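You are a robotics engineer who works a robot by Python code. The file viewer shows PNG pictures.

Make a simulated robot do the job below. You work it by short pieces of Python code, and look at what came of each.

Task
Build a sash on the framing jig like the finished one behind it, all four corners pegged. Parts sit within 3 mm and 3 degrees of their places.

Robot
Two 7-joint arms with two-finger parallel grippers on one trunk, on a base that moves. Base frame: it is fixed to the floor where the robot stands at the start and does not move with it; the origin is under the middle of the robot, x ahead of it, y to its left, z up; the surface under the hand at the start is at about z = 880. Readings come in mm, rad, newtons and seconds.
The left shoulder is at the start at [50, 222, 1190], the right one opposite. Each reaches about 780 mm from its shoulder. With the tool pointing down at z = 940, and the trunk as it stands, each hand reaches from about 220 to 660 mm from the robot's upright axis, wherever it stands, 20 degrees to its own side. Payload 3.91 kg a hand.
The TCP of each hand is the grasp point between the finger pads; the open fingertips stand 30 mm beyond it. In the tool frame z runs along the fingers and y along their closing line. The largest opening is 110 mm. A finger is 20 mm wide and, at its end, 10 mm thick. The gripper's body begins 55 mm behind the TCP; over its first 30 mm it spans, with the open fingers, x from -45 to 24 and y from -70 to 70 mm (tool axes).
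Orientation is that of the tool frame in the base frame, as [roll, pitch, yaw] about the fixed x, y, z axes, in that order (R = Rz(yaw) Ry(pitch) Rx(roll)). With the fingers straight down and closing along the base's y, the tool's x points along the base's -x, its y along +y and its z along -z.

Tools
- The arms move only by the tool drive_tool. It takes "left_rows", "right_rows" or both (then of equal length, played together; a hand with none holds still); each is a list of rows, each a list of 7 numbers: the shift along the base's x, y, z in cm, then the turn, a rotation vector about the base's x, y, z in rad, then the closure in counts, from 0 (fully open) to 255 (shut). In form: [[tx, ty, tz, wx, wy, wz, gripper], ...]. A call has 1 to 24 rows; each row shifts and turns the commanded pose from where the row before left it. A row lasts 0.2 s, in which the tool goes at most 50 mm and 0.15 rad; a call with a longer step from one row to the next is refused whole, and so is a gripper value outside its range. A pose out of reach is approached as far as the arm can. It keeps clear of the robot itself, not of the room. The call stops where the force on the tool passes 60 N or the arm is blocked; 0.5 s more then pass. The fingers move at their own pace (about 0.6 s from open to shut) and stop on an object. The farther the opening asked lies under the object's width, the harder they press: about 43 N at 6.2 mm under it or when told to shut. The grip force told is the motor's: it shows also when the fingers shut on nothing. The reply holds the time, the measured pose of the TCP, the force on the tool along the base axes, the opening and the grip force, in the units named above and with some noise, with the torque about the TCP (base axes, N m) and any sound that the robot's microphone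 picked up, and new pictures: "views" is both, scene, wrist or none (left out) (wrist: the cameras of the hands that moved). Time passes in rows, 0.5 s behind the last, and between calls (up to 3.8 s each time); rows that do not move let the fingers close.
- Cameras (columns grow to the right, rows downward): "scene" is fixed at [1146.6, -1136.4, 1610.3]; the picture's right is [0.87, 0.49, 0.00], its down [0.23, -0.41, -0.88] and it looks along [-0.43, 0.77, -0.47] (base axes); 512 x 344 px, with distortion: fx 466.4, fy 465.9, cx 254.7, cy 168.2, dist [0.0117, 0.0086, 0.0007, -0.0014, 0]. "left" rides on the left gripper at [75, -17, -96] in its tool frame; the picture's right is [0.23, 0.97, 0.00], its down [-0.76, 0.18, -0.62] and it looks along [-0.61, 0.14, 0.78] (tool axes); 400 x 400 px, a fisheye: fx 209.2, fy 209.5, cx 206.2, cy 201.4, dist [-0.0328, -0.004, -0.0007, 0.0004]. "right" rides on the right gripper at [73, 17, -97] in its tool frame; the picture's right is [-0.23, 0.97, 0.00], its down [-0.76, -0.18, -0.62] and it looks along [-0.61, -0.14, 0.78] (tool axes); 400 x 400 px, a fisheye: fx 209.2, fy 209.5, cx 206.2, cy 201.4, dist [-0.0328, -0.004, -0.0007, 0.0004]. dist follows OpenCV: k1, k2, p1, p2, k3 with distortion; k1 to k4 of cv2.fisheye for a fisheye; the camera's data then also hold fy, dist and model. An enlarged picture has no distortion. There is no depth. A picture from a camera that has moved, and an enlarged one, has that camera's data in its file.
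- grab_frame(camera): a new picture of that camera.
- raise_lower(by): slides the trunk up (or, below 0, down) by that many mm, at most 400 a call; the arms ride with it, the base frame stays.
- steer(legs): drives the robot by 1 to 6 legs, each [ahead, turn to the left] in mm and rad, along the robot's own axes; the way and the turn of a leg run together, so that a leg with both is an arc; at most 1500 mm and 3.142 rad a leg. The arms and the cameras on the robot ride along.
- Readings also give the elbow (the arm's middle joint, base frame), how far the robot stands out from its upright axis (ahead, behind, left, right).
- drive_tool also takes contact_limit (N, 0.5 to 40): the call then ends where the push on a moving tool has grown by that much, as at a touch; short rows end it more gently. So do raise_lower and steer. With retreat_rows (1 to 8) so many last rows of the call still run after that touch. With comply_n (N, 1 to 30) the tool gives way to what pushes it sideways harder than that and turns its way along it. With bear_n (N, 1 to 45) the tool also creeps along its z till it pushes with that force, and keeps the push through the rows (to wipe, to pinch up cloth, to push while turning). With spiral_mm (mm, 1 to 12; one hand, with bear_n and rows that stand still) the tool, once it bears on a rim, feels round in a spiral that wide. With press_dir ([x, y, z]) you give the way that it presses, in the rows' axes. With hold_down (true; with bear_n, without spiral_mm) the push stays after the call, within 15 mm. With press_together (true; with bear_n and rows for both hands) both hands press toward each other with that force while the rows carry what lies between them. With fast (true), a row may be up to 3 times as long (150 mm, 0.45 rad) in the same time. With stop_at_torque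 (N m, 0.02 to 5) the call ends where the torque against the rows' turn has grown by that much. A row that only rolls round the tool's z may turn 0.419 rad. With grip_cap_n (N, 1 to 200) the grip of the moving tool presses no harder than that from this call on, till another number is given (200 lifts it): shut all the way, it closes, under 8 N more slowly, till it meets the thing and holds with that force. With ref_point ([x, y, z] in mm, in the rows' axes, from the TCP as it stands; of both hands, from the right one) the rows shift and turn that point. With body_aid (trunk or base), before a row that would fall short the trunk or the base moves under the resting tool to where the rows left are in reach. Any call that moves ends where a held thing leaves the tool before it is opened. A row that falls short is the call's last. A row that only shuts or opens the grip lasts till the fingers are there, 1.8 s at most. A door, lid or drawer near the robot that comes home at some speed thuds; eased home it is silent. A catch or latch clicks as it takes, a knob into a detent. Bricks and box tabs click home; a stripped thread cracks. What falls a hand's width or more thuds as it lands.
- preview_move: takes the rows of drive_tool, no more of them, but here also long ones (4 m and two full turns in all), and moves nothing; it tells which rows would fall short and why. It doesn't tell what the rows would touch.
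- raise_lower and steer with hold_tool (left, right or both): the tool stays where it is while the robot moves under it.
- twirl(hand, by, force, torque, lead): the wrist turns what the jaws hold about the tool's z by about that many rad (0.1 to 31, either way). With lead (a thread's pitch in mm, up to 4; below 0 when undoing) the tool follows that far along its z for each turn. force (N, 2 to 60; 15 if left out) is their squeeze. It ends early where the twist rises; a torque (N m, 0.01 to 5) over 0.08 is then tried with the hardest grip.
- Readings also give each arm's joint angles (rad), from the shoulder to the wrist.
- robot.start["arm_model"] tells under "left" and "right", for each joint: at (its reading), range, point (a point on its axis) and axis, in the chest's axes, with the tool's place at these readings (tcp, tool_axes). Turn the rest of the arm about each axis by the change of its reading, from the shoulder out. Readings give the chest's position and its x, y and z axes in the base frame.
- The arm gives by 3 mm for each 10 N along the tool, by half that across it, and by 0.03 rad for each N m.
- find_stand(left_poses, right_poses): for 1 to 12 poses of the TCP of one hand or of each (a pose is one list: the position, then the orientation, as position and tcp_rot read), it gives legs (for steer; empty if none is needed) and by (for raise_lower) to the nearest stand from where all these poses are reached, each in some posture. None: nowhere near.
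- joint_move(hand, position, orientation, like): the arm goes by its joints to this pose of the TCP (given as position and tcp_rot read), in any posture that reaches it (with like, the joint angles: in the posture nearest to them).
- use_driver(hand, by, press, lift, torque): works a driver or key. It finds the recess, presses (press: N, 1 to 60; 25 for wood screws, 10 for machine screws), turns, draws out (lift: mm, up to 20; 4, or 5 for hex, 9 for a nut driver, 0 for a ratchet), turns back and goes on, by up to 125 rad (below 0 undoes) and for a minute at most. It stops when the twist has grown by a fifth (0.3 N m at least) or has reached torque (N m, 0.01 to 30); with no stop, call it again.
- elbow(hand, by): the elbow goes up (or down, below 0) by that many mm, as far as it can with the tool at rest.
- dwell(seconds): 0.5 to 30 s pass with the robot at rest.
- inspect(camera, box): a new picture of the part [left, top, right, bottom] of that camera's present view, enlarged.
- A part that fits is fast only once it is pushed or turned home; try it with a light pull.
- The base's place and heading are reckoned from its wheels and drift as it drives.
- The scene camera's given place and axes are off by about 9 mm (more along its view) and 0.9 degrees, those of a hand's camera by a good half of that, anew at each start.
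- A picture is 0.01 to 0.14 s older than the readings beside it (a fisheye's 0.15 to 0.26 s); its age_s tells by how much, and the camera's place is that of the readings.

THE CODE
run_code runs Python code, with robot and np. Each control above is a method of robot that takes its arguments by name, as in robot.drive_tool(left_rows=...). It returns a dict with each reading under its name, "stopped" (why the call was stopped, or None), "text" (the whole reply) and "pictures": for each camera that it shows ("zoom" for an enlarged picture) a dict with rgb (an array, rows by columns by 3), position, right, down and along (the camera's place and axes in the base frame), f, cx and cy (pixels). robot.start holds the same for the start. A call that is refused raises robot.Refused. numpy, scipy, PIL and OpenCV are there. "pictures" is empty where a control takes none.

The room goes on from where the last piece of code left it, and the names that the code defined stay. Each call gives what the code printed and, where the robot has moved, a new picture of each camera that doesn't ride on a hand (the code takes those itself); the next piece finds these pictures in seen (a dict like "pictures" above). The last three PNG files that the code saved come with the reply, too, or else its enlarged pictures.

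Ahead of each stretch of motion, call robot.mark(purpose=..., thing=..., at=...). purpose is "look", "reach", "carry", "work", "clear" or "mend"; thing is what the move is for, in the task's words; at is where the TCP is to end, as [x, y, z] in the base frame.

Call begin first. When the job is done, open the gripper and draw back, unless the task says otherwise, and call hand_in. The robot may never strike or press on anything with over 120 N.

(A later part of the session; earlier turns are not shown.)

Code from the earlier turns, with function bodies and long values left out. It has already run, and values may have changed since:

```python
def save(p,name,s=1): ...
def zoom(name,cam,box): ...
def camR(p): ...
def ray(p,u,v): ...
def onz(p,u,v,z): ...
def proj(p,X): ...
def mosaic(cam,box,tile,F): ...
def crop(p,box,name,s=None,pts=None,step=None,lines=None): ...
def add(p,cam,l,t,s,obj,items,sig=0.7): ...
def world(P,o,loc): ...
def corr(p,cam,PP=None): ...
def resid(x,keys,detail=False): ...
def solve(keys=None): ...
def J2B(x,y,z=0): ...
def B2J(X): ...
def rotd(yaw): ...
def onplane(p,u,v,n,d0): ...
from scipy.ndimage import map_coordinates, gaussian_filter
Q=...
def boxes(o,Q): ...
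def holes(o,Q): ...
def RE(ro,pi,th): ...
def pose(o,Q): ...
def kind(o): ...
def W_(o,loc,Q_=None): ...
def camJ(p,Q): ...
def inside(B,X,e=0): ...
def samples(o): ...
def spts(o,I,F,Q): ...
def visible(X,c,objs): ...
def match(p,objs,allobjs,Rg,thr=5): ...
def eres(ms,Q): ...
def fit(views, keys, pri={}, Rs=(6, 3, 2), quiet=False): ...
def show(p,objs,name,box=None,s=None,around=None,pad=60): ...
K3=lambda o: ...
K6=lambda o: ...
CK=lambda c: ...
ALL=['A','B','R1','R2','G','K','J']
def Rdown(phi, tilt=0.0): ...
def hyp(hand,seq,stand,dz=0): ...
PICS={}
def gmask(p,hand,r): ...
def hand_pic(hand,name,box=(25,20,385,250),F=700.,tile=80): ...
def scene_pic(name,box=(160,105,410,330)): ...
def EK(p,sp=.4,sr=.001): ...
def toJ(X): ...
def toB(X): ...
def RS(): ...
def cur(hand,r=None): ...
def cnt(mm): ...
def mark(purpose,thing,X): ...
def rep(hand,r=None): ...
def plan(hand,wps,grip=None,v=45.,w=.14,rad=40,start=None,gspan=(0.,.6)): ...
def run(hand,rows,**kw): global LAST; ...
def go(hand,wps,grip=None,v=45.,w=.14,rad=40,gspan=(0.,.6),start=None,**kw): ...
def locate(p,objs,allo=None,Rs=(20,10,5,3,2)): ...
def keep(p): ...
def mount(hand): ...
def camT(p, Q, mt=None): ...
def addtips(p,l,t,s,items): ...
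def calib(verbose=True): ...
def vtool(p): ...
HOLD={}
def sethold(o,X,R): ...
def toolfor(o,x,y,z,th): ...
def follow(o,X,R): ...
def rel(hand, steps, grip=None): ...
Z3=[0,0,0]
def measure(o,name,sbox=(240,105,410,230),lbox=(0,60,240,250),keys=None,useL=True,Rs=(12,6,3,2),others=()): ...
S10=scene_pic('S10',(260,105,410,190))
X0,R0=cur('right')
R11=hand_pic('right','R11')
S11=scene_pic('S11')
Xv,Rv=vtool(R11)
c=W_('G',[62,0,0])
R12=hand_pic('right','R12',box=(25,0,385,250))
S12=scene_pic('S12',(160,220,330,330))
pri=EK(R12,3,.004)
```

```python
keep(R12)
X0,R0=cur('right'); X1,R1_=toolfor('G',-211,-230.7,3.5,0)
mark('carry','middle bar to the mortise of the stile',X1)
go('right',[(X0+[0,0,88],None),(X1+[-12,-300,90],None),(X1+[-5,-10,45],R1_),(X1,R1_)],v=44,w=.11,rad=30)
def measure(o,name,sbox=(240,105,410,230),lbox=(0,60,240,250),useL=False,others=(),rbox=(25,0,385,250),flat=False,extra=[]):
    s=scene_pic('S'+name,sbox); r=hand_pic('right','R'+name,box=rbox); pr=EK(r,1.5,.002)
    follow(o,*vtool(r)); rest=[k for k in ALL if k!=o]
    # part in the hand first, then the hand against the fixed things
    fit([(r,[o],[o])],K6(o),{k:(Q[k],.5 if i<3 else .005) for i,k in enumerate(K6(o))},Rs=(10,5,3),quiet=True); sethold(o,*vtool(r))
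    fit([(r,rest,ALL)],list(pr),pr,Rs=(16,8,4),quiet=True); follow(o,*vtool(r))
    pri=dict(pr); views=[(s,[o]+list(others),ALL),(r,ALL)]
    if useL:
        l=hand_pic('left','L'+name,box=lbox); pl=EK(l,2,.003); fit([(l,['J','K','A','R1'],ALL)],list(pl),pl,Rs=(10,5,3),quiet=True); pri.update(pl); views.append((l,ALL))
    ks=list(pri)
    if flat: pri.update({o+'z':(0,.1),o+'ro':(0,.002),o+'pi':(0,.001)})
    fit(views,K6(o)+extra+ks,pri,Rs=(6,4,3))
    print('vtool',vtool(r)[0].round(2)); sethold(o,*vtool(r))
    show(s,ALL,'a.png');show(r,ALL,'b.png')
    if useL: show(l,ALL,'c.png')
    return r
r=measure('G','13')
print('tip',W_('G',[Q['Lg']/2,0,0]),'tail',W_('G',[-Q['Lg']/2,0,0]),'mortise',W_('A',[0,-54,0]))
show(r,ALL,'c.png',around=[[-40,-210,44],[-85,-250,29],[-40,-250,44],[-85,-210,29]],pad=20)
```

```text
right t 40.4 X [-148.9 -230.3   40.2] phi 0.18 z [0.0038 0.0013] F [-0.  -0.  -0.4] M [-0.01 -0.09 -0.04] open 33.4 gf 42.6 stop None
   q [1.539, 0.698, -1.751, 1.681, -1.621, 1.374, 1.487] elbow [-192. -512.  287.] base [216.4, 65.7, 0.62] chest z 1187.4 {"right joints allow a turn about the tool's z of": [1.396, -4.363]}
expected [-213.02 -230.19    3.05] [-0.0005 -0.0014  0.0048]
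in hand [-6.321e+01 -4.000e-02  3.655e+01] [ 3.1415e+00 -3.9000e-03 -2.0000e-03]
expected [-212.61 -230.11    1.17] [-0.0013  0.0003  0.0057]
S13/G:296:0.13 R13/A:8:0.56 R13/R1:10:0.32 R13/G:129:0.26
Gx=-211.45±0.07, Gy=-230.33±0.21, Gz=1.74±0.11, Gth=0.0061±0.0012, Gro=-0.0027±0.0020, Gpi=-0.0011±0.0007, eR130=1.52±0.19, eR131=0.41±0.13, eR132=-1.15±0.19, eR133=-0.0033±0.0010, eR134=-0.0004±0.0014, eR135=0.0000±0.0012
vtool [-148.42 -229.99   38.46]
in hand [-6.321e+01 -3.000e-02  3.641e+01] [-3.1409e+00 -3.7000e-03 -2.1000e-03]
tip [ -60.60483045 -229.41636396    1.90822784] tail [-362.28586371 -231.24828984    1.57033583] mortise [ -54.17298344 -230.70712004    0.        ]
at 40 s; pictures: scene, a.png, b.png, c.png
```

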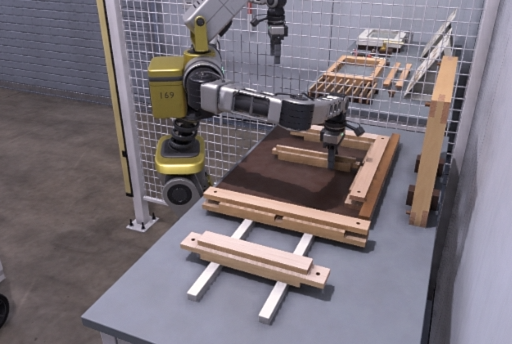

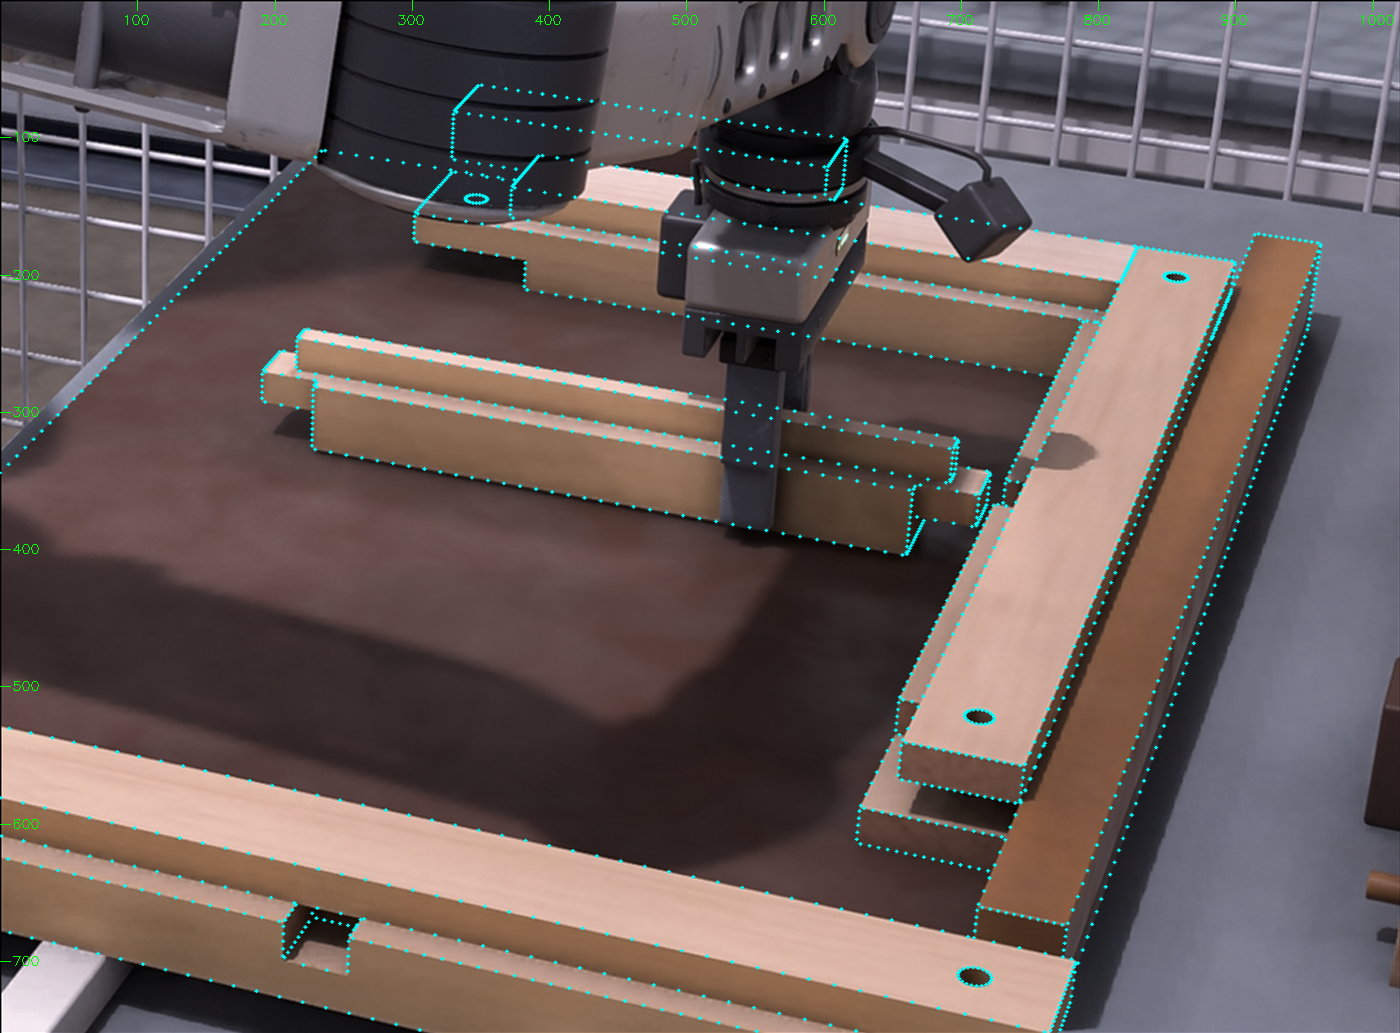

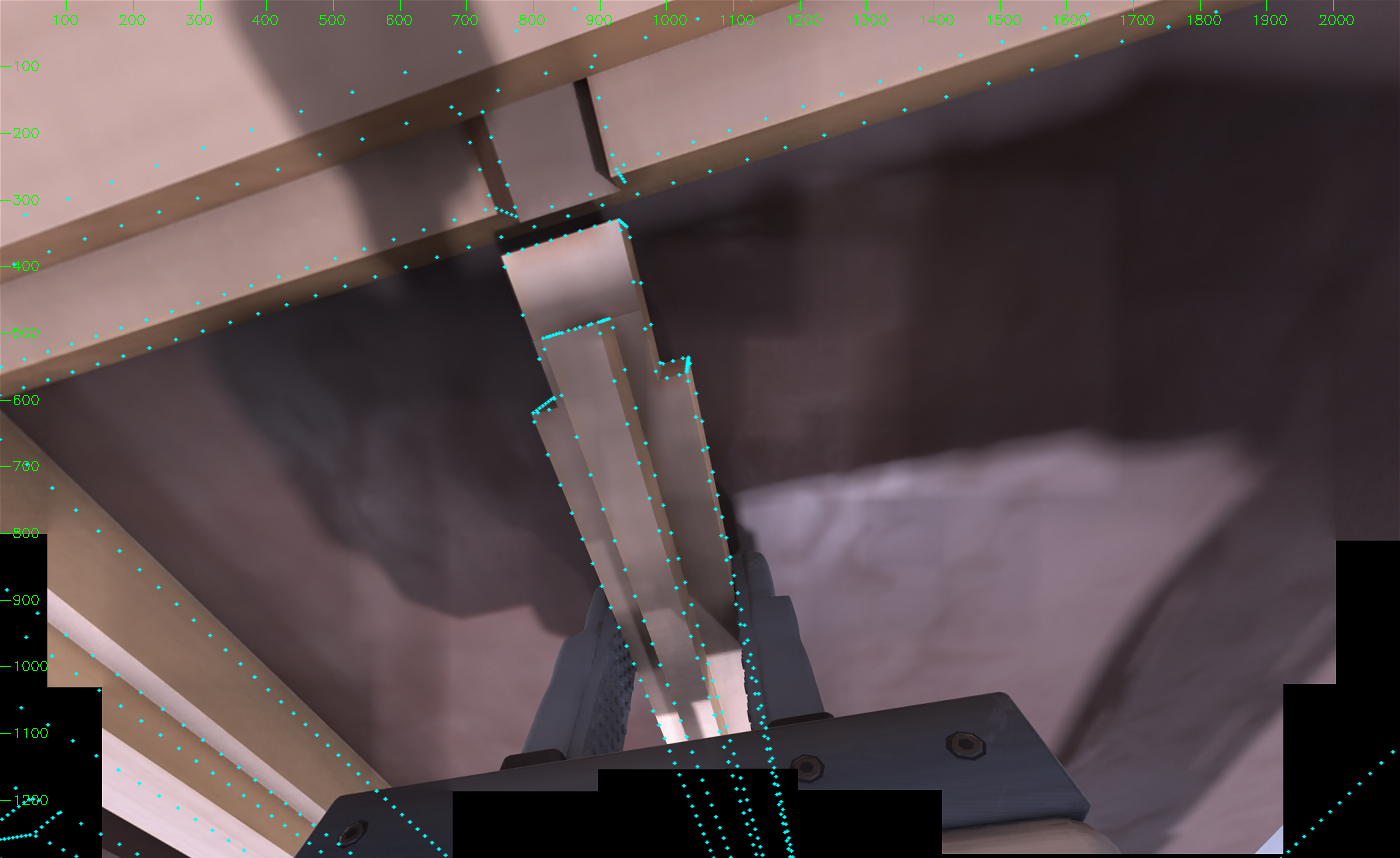

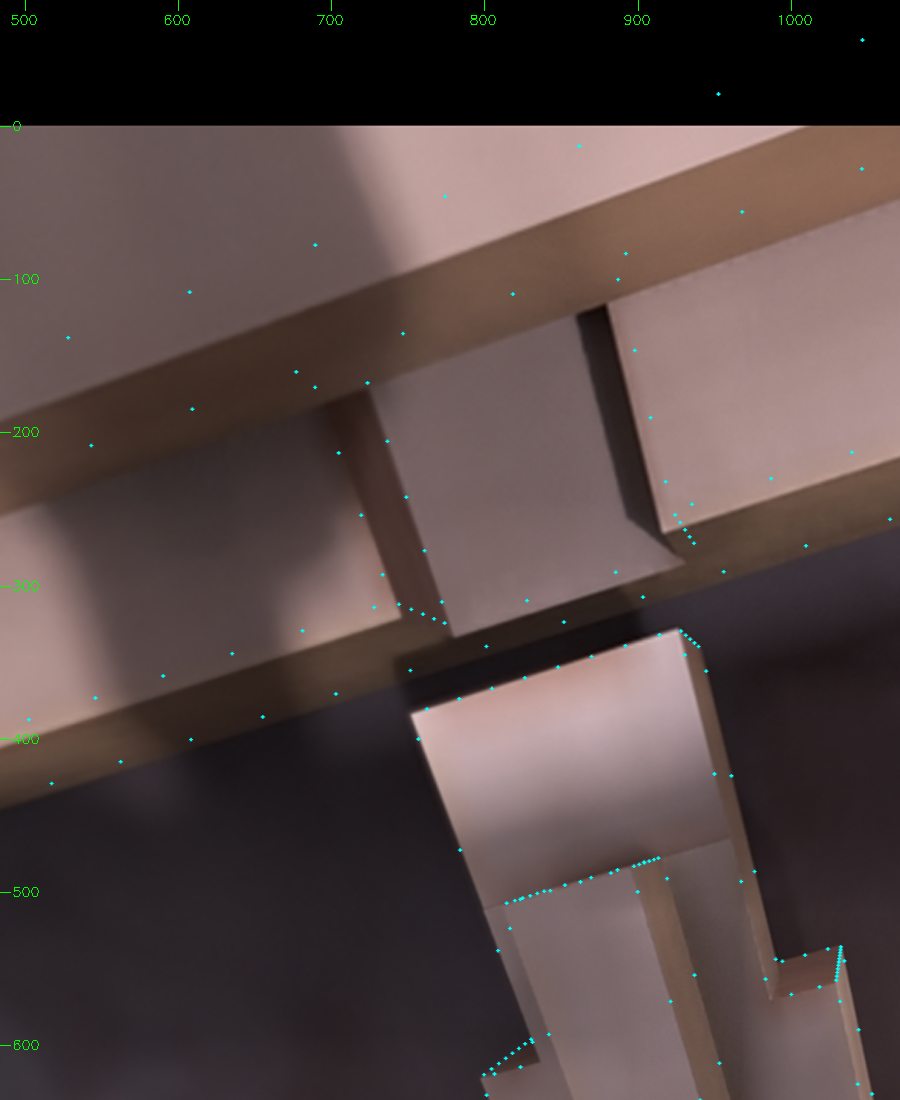

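```python
_SC={}
def samples(o,dense=False):
    B=boxes(o,Q); I=[];F=[];D=[]
    if (o,dense) in _SC: return _SC[o,dense]
    for i,b in enumerate(B):
        for ax in range(3):
            a1,a2=[k for k in range(3) if k!=ax]; L=b[1,ax]-b[0,ax]
            n=int(max(3,min(L/1.2,20+L/4))) if dense else int(max(3,min(L/2.5,12+L/10))); m=min(1.2,L/4)
            for s1 in(0,1):
                for s2 in(0,1):
                    f=np.zeros((n,3)); f[:,ax]=np.linspace(m/L,1-m/L,n); f[:,a1]=s1; f[:,a2]=s2
                    X=b[0]+f*(b[1]-b[0]); cnt_=0
                    for d1 in(-.4,.4):
                        for d2 in(-.4,.4):
                            Y=X.copy();Y[:,a1]+=d1;Y[:,a2]+=d2; cnt_=cnt_+inside(B,Y)
                    k=(cnt_==1)|(cnt_==3)
                    I+=[i]*k.sum();F+=list(f[k]);D+=[np.eye(3)[ax]]*k.sum()
    for j in range(len(holes(o,Q))):
        for a in np.arange(20)*np.pi/10: I.append(-1-j);F.append([np.cos(a),np.sin(a),0]);D.append([-np.sin(a),np.cos(a),0])
    _SC[o,dense]=(np.array(I),np.array(F),np.array(D)); return _SC[o,dense]
def match(p,objs,allobjs,Rg):
    c=camJ(p,Q); out=[]; hand=p['cam']!='S'; thr=2.2 if hand else 5
    if 'g2' not in p: p['g2']=gaussian_filter(p['rgb'].astype(np.float32),(1.2,1.2,0) if hand else (.8,.8,0))
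    g=p['g2'];H,Wd=g.shape[:2]
    for o in objs:
        I,F,D=samples(kind(o),hand); R,t=pose(o,Q); X=spts(kind(o),I,F,Q)@R.T+t
        uv=proj(c,X); tg=proj(c,X+.1*D@R.T)-uv; tg/=np.linalg.norm(tg,axis=1)[:,None]+1e-12; n=np.c_[-tg[:,1],tg[:,0]]
        k=visible(X,c['position'],allobjs)&((X-c['position'])@c['along']>20)&(uv[:,0]>Rg+3)&(uv[:,0]<Wd-Rg-4)&(uv[:,1]>Rg+3)&(uv[:,1]<H-Rg-4)
        if 'mask' in p:
            kk=np.where(k)[0]; k[kk]=p['mask'][uv[kk,1].astype(int),uv[kk,0].astype(int)]
        if not k.any(): continue
        I,F,uv,tg,n=I[k],F[k],uv[k],tg[k],n[k]
        s=np.arange(-Rg-1,Rg+1.01,.5); pts=uv[:,None,None]+s[None,:,None,None]*n[:,None,None]+np.array([-1.5,0,1.5])[None,None,:,None]*tg[:,None,None]
        pr=np.stack([map_coordinates(g[...,ch],[pts[...,1],pts[...,0]],order=1).mean(2) for ch in range(3)],-1)
        gr=np.linalg.norm(pr[:,2:]-pr[:,:-2],axis=2); ss=s[1:-1]
        pk=np.zeros_like(gr,bool); pk[:,1:-1]=(gr[:,1:-1]>=gr[:,:-2])&(gr[:,1:-1]>=gr[:,2:])
        sc=np.sqrt(gr)*pk*(gr>thr)*np.exp(-.5*(ss/(Rg*.7))**2); j=sc.argmax(1).clip(1,len(ss)-2); ar=np.arange(len(j))
        good=(sc[ar,j]>0)&(pr.max(2).min(1)>3)
        a,b,cc=gr[ar,j-1],gr[ar,j],gr[ar,j+1]; off=ss[j]+.5*(.5*(a-cc)/np.minimum(a-2*b+cc,-1e-6)).clip(-1,1)
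        out.append(dict(p=p,o=o,I=I[good],F=F[good],n=n[good],uv=(uv+off[:,None]*n)[good]))
    return out
r=PICS['R13'];s=PICS['S13'];pr=EK(r,2,.003)
for k in pr:Q[k]=0.
fit([(r,['A','R1','K','J'],ALL)],list(pr),pr,Rs=(20,14,8,4,3))
sethold_prev=HOLD['G'];follow('G',*vtool(r))
fit([(r,['G'],['G'])],K6('G'),Rs=(6,3))
print('tip',W_('G',[Q['Lg']/2,0,22]),'tail',W_('G',[-Q['Lg']/2,0,22]),'mortise',W_('A',[0,-54,22]))
fit([(r,ALL),(s,['G','A','R1'],ALL)],K6('G')+list(pr)+['mw','gt','gw','gr'],pr,Rs=(6,3))
print('tip',W_('G',[Q['Lg']/2,0,22]),'tail',W_('G',[-Q['Lg']/2,0,22]),'mortise',W_('A',[0,-54,22]))
show(r,ALL,'b.png');show(r,ALL,'c.png',around=[[-45,-210,29],[-85,-250,29],[-45,-250,29],[-85,-210,29]],pad=30)
```

```text
R13/A:144:0.21 R13/R1:132:0.11 R13/K:2:1.49
eR130=-3.02±0.11, eR131=-1.14±0.08, eR132=7.50±0.17, eR133=-0.0075±0.0007, eR134=0.0029±0.0006, eR135=-0.0012±0.0002
expected [-216.42 -232.3    10.77] [-0.0069  0.0022  0.0048]
R13/G:290:0.25
Gx=-216.42±0.04, Gy=-232.30±0.07, Gz=10.63±0.20, Gth=0.0049±0.0005, Gro=-0.0076±0.0011, Gpi=0.0024±0.0014
tip [ -65.52956207 -231.39559744   32.26949786] tail [-367.21187802 -232.87627812   32.97927272] mortise [ -54.17298344 -230.70712004   22.        ]
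R13/A:143:0.26 R13/R1:132:0.24 R13/G:295:0.31 R13/K:2:0.36 S13/G:111:1.45 S13/A:345:0.11 S13/R1:223:0.13
Gx=-216.04±0.05, Gy=-231.96±0.09, Gz=8.55±0.13, Gth=0.0041±0.0006, Gro=-0.0052±0.0015, Gpi=-0.0052±0.0013, eR130=-2.81±0.10, eR131=-1.45±0.09, eR132=6.53±0.19, eR133=-0.0035±0.0008, eR134=0.0032±0.0006, eR135=-0.0006±0.0002, mw=11.17±0.03, gt=11.04±0.04, gw=17.08±0.04, gr=5.05±0.02
tip [ -65.31784113 -231.23509036   31.33486343] tail [-366.99803513 -232.45893489   29.76047273] mortise [ -54.17298344 -230.70712004   22.        ]
at 40 s; pictures: b.png, c.png
```

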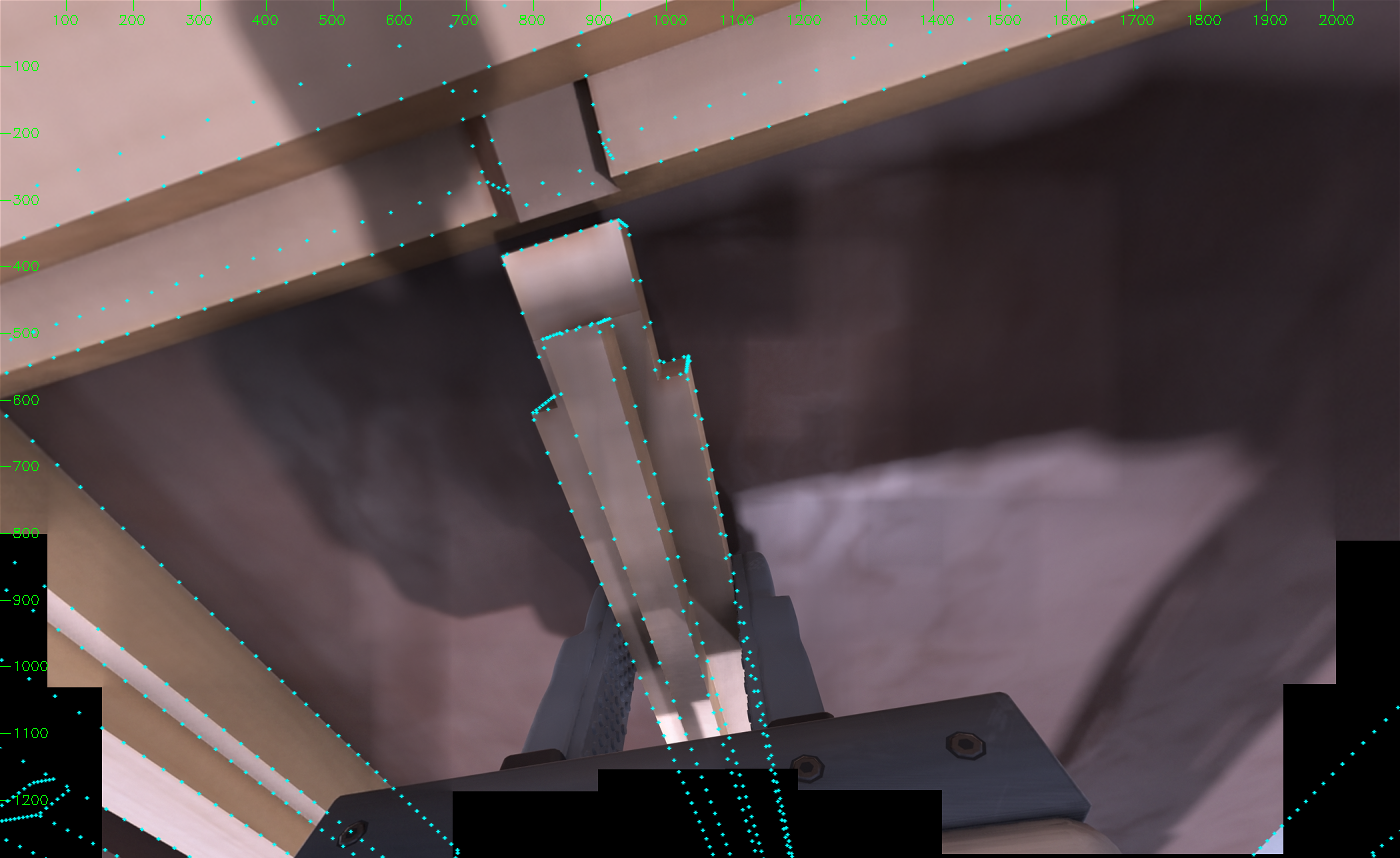

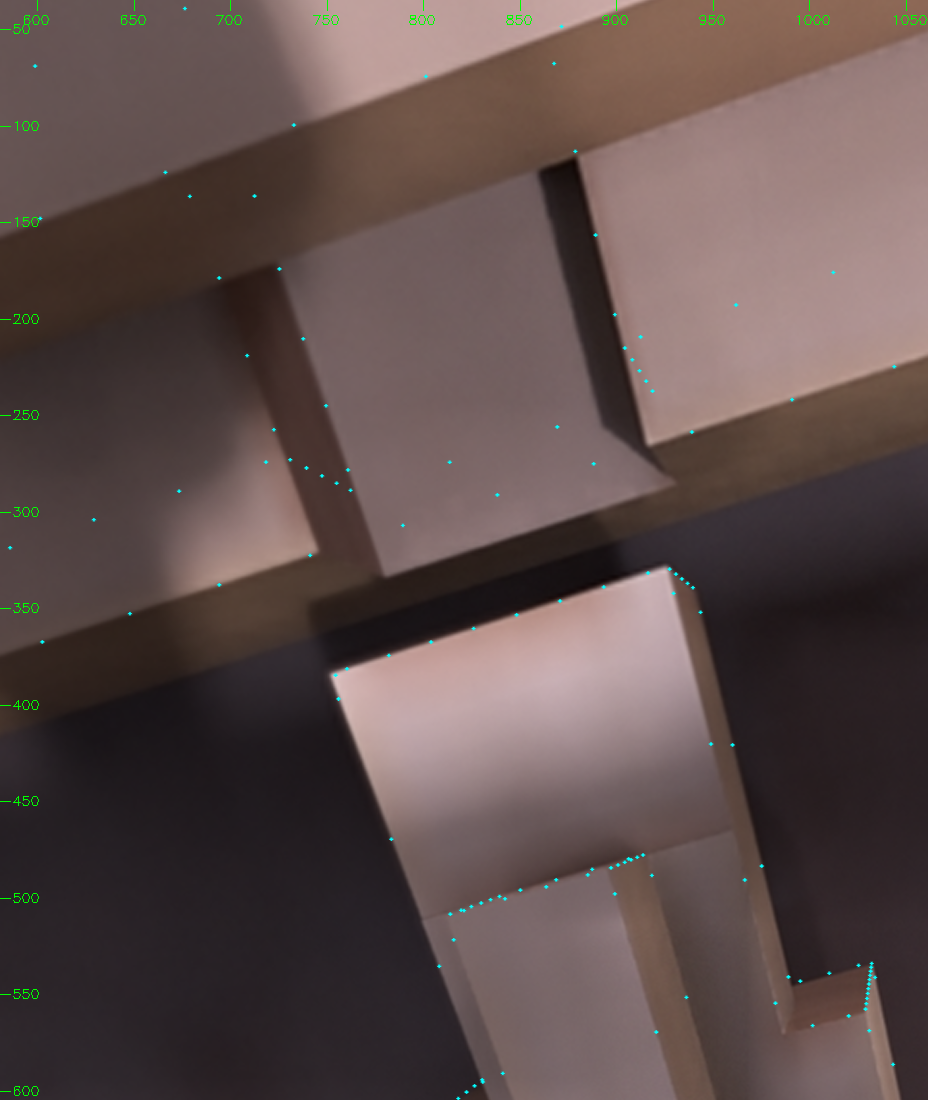

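```python
def coarse(p,objs,allo,rng=(4,4,4),step=.4,move=None):
    # grid search over a shift of the camera (or, with move, of that part)
    c=camJ(p,Q); Xs=[];Ns=[]
    if 'gx' not in p:
        f=p['rgb'].astype(np.float32).mean(2); p['gx']=gaussian_filter(f,2,order=(0,1));p['gy']=gaussian_filter(f,2,order=(1,0))
    H,Wd=p['gx'].shape
    for o in objs:
        I,F,D_=samples(kind(o),True);R,t=pose(o,Q);X=spts(kind(o),I,F,Q)@R.T+t; uv=proj(c,X);tg=proj(c,X+.1*D_@R.T)-uv;tg/=np.linalg.norm(tg,axis=1)[:,None]+1e-12
        k=visible(X,c['position'],allo)&((X-c['position'])@c['along']>20)&(uv[:,0]>10)&(uv[:,0]<Wd-10)&(uv[:,1]>10)&(uv[:,1]<H-10)
        if 'mask' in p: kk=np.where(k)[0];k[kk]=p['mask'][uv[kk,1].astype(int),uv[kk,0].astype(int)]
        Xs+=list(X[k]);Ns+=list(np.c_[-tg[k,1],tg[k,0]])
    X=np.array(Xs);N=np.array(Ns);C=(X-c['position'])@camR(c)
    G_=np.stack(np.meshgrid(*[np.arange(-a,a+1e-6,step) for a in rng],indexing='ij'),-1).reshape(-1,3);sc=[]
    for i in range(0,len(G_),500):
        cc=C[None]-(G_[i:i+500]@camR(c))[:,None];u=(c['cx']+c['f']*cc[...,0]/cc[...,2]+.5).clip(0,Wd-1).astype(int);v=(c['cy']+c['f']*cc[...,1]/cc[...,2]+.5).clip(0,H-1).astype(int)
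        sc+=list(np.minimum(np.abs(p['gx'][v,u]*N[:,0]+p['gy'][v,u]*N[:,1]),6).mean(1))
    sc=np.array(sc)-.002*(G_**2).sum(1);d=G_[sc.argmax()];print('coarse',objs,d.round(1),round(sc.max(),2))
    if move:
        for k,v in zip('xyz',d):Q[move+k]-=v
    else:
        for k in range(3):Q[f"e{p['name']}{k}"]+=d[k]
Q.update(mw=11.17,gt=11.0,gw=17.03,gr=5.02)
def refit(o,s,r,l=None,others=(),flat=False,extra=[]):
    pr=EK(r,1.5,.002); rest=[k for k in ALL if k!=o]
    for k in pr:Q[k]=0.
    coarse(r,rest,ALL); fit([(r,rest,ALL)],list(pr),pr,Rs=(6,4,3),quiet=True)
    follow(o,*vtool(r)); fit([(r,[o],ALL)],K6(o),{k:(Q[k],.3 if i<3 else .004) for i,k in enumerate(K6(o))},Rs=(6,3),quiet=True)
    print('by hand camera',[round(Q[k],4) for k in K6(o)])
    pri=dict(pr); views=[(s,[o]+list(others),ALL),(r,ALL)]
    if l is not None:
        pl=EK(l,2,.003); coarse(l,rest,ALL); fit([(l,rest,ALL)],list(pl),pl,Rs=(5,3),quiet=True); pri.update(pl); views.append((l,ALL))
    ks=list(pri)
    if flat: pri.update({o+'z':(0,.05),o+'ro':(0,.002),o+'pi':(0,.0005)})
    fit(views,K6(o)+extra+ks,pri,Rs=(6,4,3))
    print('vtool',vtool(r)[0].round(2)); sethold(o,*vtool(r))
def measure(o,name,sbox=(240,105,410,230),lbox=(0,60,240,250),useL=False,rbox=(25,0,385,250),**kw):
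    s=scene_pic('S'+name,sbox); r=hand_pic('right','R'+name,box=rbox); l=hand_pic('left','L'+name,box=lbox) if useL else None
    refit(o,s,r,l,**kw); show(s,ALL,'a.png');show(r,ALL,'b.png')
    if useL: show(l,ALL,'c.png')
    return r
def barinfo(r):
    print('tip',W_('G',[Q['Lg']/2,0,0]).round(2),'tail',W_('G',[-Q['Lg']/2,0,0]).round(2),'mortise',W_('A',[0,-54,0]).round(2))
    show(r,ALL,'c.png',around=[[-45,-210,29],[-85,-250,29],[-45,-250,29],[-85,-210,29]],pad=30)
refit('G',s,r,extra=['mw']);show(r,ALL,'b.png');barinfo(r)
```

```text
coarse ['A', 'B', 'R1', 'R2', 'K', 'J'] [2.  2.  3.6] 3.1
expected [-211.76 -232.12    9.83] [-0.0026  0.0023  0.0056]
by hand camera [np.float64(-211.7418), np.float64(-232.1493), np.float64(9.808), np.float64(0.0055), np.float64(-0.0033), np.float64(0.0017)]
S13/G:142:1.19 R13/A:285:0.15 R13/R1:130:0.25 R13/G:291:0.28 R13/K:2:0.29
Gx=-211.54±0.03, Gy=-232.01±0.08, Gz=8.72±0.11, Gth=0.0048±0.0005, Gro=-0.0036±0.0012, Gpi=-0.0040±0.0010, mw=11.17±0.03, eR130=1.72±0.07, eR131=-1.52±0.06, eR132=6.27±0.11, eR133=-0.0024±0.0004, eR134=0.0031±0.0004, eR135=-0.0004±0.0001
vtool [-148.57 -231.8    46.16]
in hand [-63.02  -0.11  37.36] [ 3.1405e+00  2.7000e-03 -1.1000e-03]
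tip [ -60.7  -231.29    9.32] tail [-362.38 -232.73    8.12] mortise [ -54.17 -230.71    0.  ]
at 40 s; pictures: b.png, c.png
```

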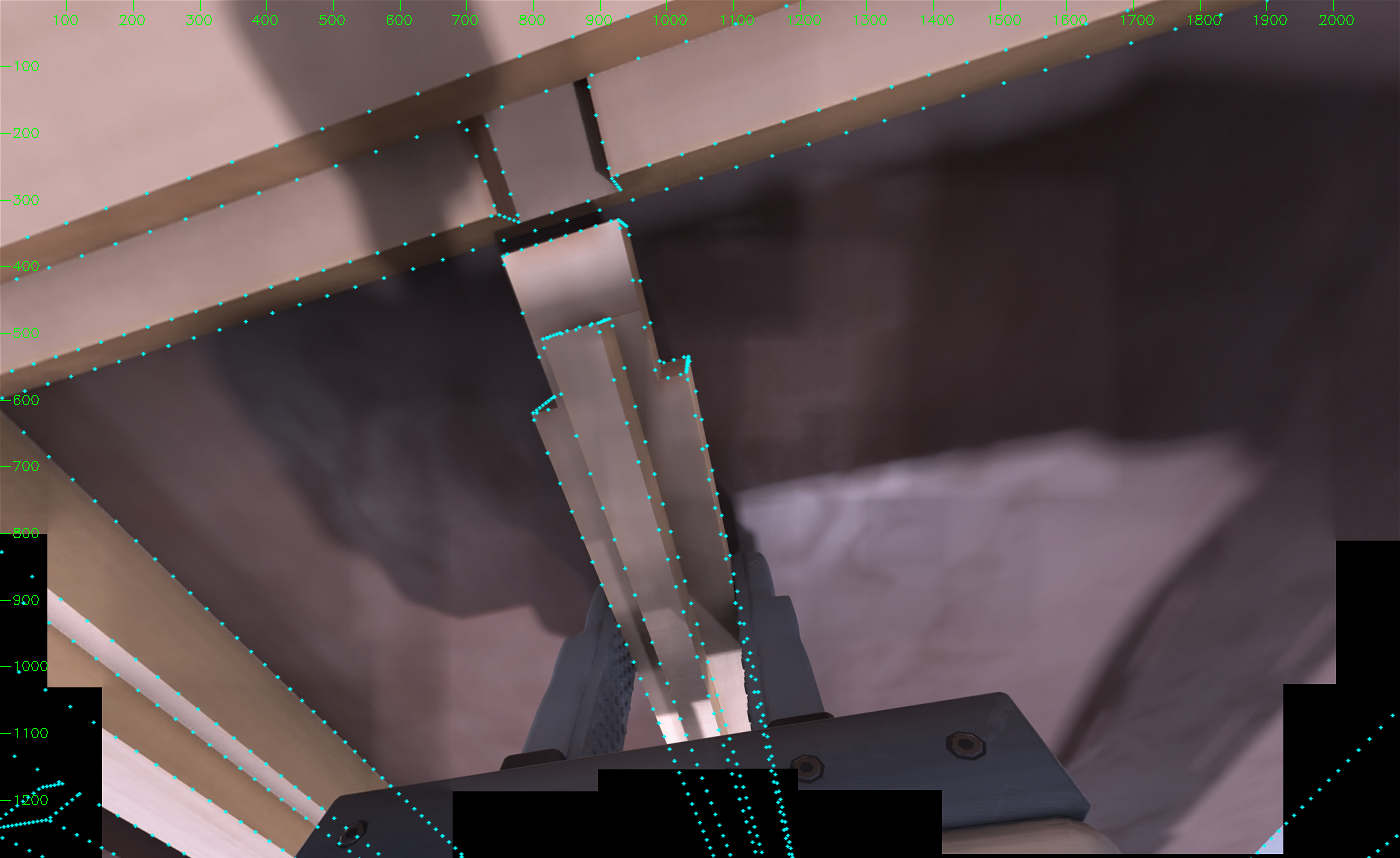

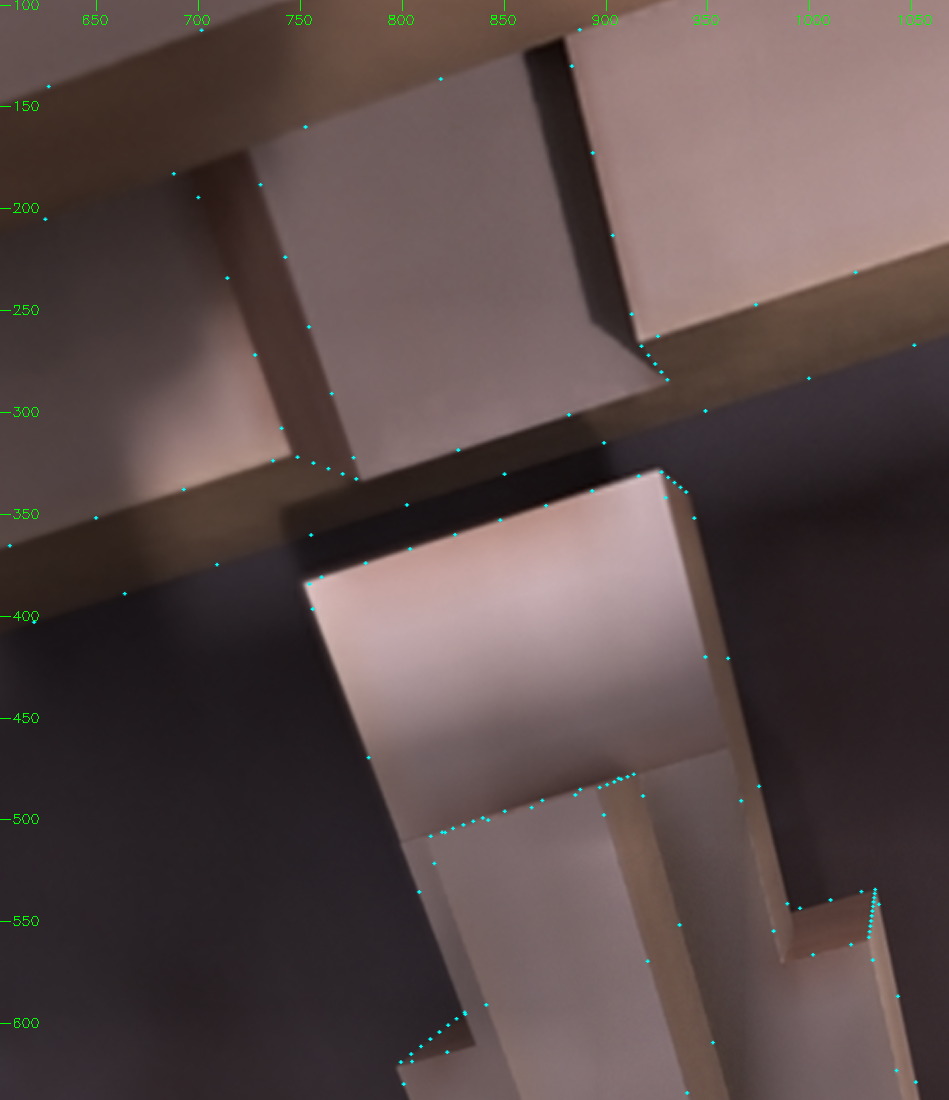

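```python
g=robot.grab_frame(camera='right')['pictures']['right'];print(g['age_s'],g['position'],PICS['R13']['position'])
r=measure('G','14');barinfo(r)
```

```text
0.23 [ 764.4  188.5 1026.5] [ 764.4  188.5 1026.5]
coarse ['A', 'B', 'R1', 'R2', 'K', 'J'] [2.  2.  3.6] 3.12
expected [-211.49 -232.05    8.91] [-0.0042 -0.0041  0.0046]
by hand camera [np.float64(-211.6596), np.float64(-232.0956), np.float64(9.3555), np.float64(0.0051), np.float64(-0.0037), np.float64(-0.0013)]
S14/G:143:1.20 R14/A:288:0.15 R14/R1:130:0.25 R14/G:291:0.28 R14/K:2:0.31
Gx=-211.54±0.03, Gy=-232.01±0.08, Gz=8.71±0.11, Gth=0.0048±0.0005, Gro=-0.0036±0.0012, Gpi=-0.0040±0.0009, eR140=1.72±0.07, eR141=-1.53±0.05, eR142=6.27±0.11, eR143=-0.0024±0.0004, eR144=0.0031±0.0004, eR145=-0.0004±0.0001
vtool [-148.49 -231.82   46.2 ]
in hand [-63.1   -0.12  37.41] [ 3.1404e+00  2.8000e-03 -1.2000e-03]
tip [ -60.7  -231.3     9.32] tail [-362.38 -232.73    8.11] mortise [ -54.17 -230.71    0.  ]
at 40 s; pictures: a.png, b.png, c.png
```

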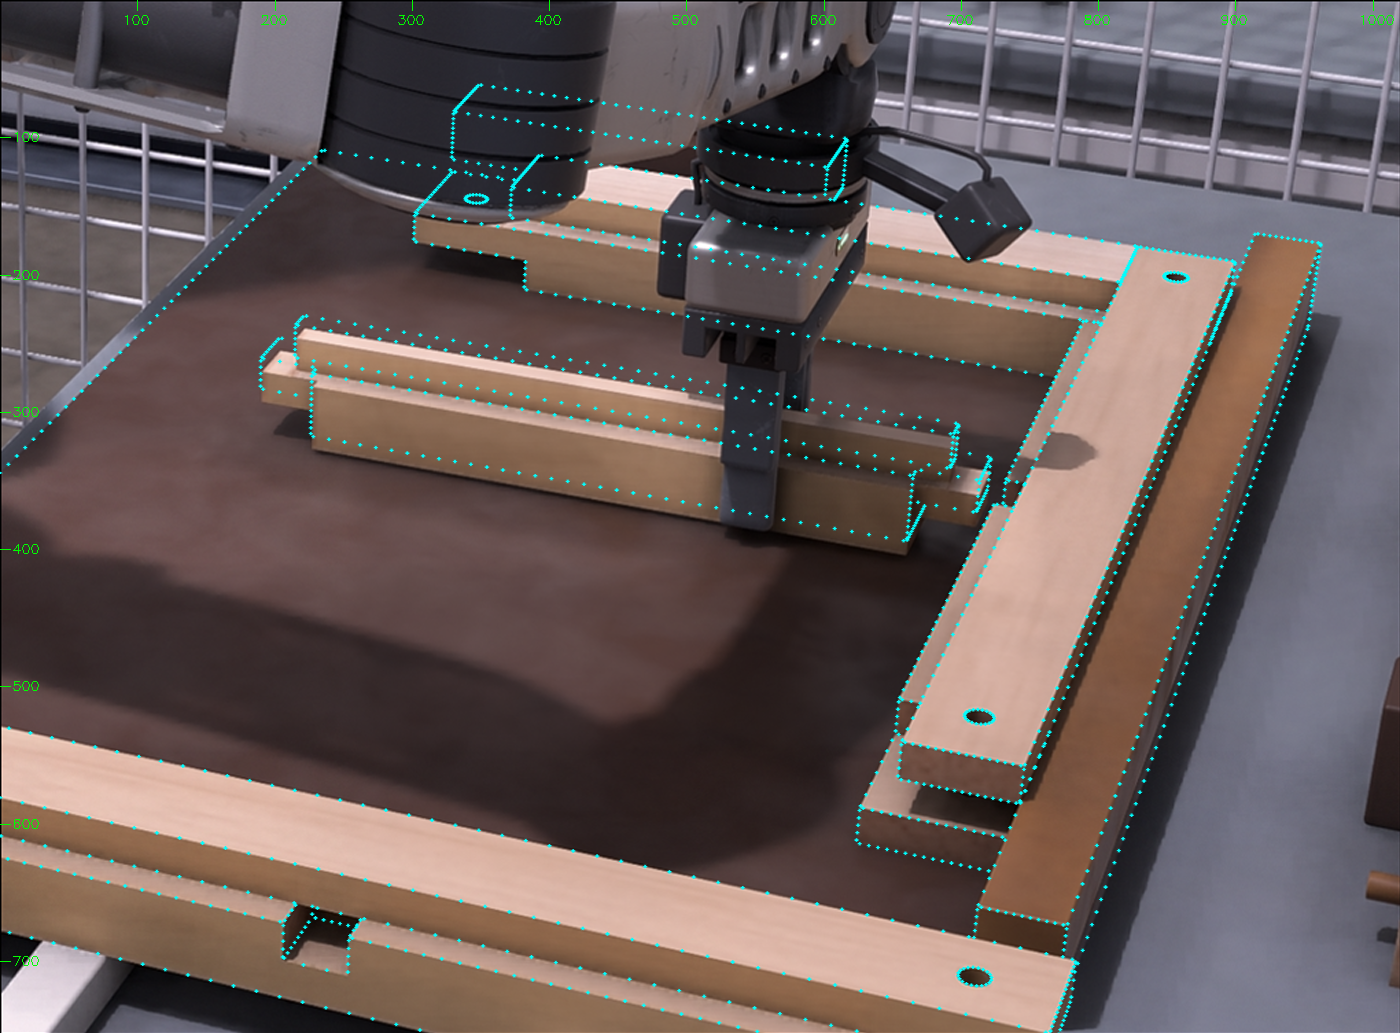

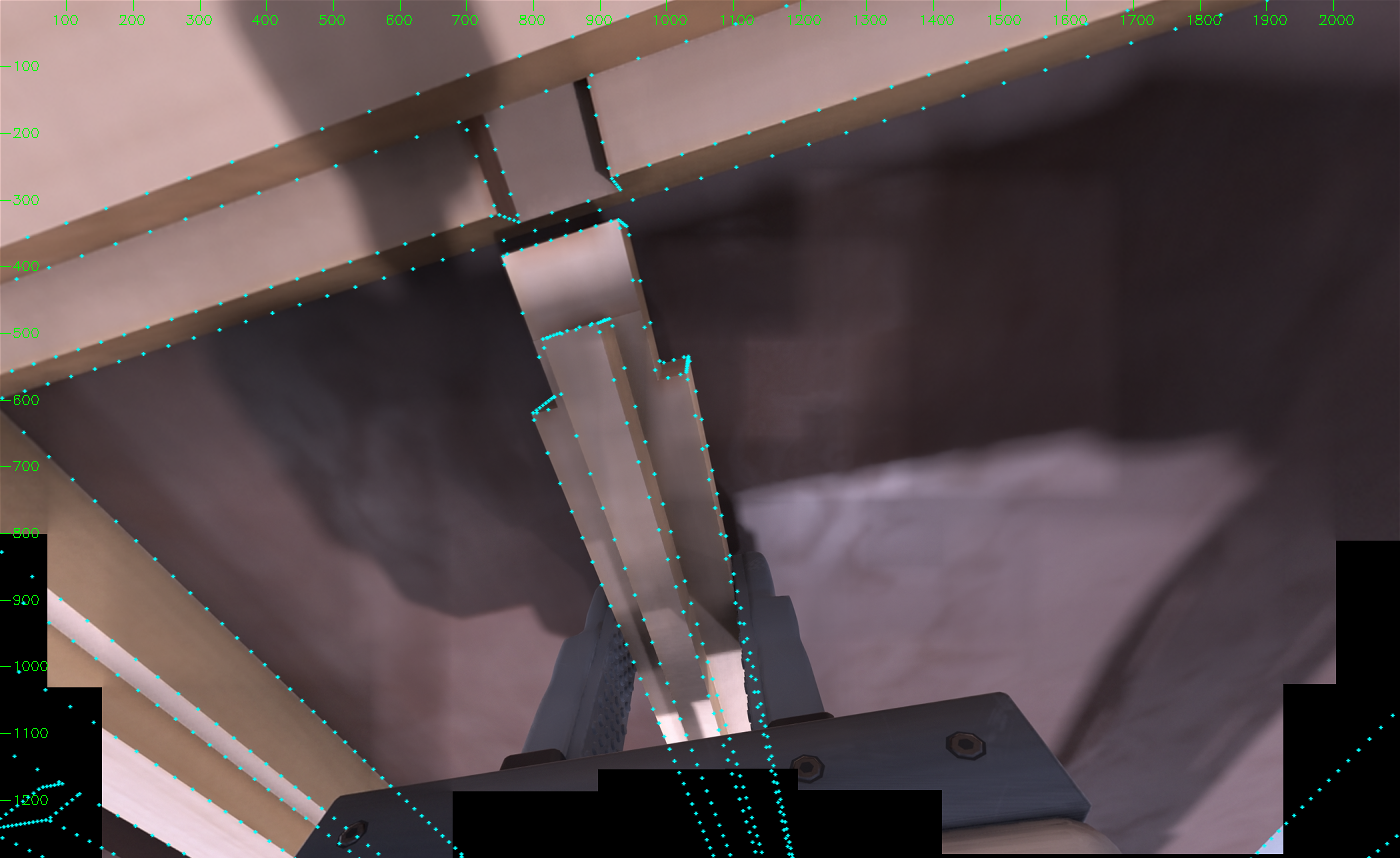

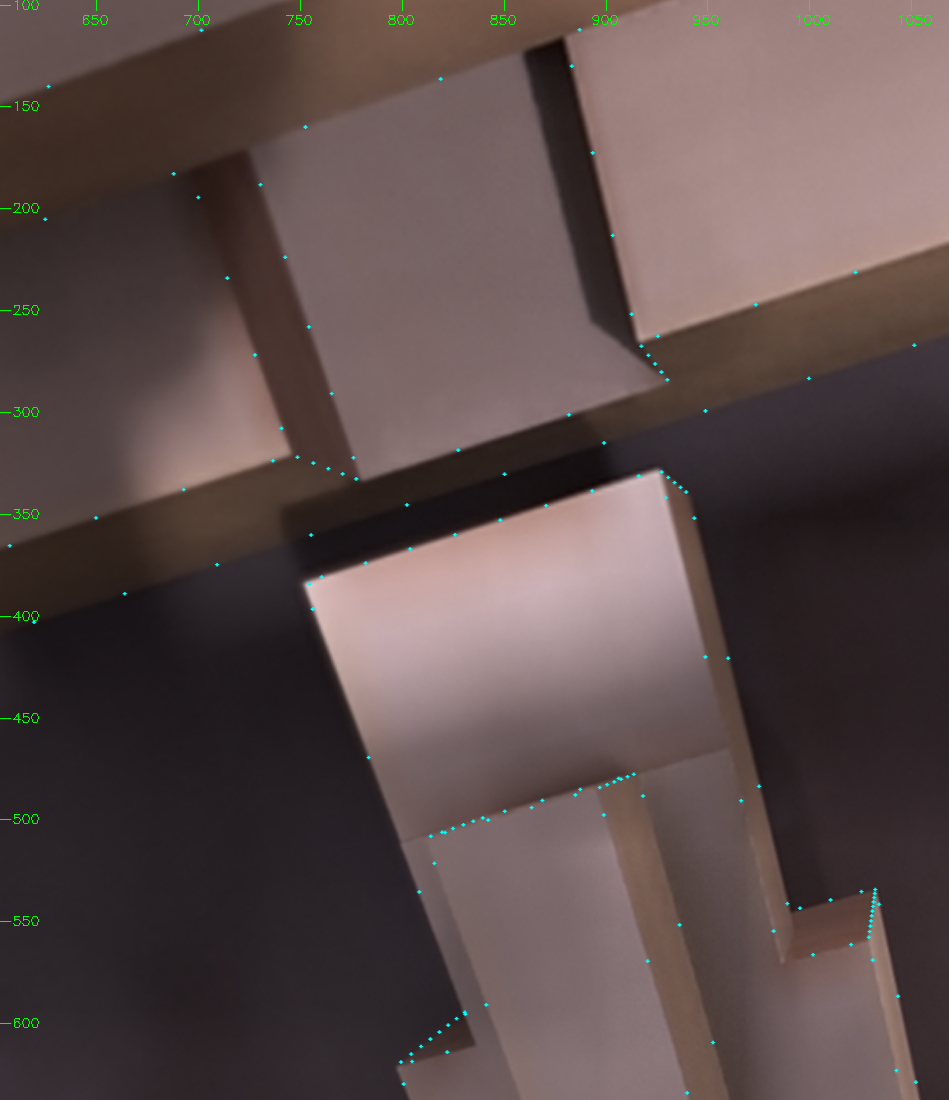

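```python
LAST=robot.dwell(seconds=0.5);rep('right')
HOLD['G']=sethold_prev
r=measure('G','15');barinfo(r)
```

```text
right t 40.9 X [-149.1 -230.5   40.5] phi 0.18 z [0.0038 0.0013] F [ 0.2 -0.5 -1.3] M [ 0.   -0.07  0.02] open 33.4 gf 43.2 stop None
   q [1.539, 0.7, -1.751, 1.682, -1.621, 1.375, 1.487] elbow [-192. -512.  287.] base [216.4, 65.8, 0.62] chest z 1187.3 {'left_mean force': [-0.08, -0.34, 0.14], 'right_mean force': [0.16, 0.06, -1.66]}
coarse ['A', 'B', 'R1', 'R2', 'K', 'J'] [ 1.6 -1.2 -0.4] 3.76
expected [-211.22 -231.3     2.57] [0.0009 0.0004 0.0063]
by hand camera [np.float64(-211.3637), np.float64(-231.3124), np.float64(2.4647), np.float64(0.0066), np.float64(0.0006), np.float64(-0.0004)]
S15/G:296:0.15 R15/A:256:0.19 R15/R1:112:0.22 R15/G:288:0.21
Gx=-211.36±0.02, Gy=-231.29±0.07, Gz=2.51±0.06, Gth=0.0063±0.0005, Gro=0.0007±0.0012, Gpi=-0.0012±0.0005, eR150=1.88±0.06, eR151=-0.84±0.05, eR152=-0.99±0.09, eR153=-0.0001±0.0004, eR154=0.0007±0.0004, eR155=-0.0002±0.0001
vtool [-148.15 -231.07   39.25]
in hand [-6.333e+01 -5.000e-02  3.652e+01] [-3.1407e+00 -2.2000e-03 -2.1000e-03]
tip [ -60.52 -230.34    2.69] tail [-362.2  -232.24    2.33] mortise [ -54.17 -230.71    0.  ]
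at 41 s; pictures: scene, a.png, b.png, c.png
```

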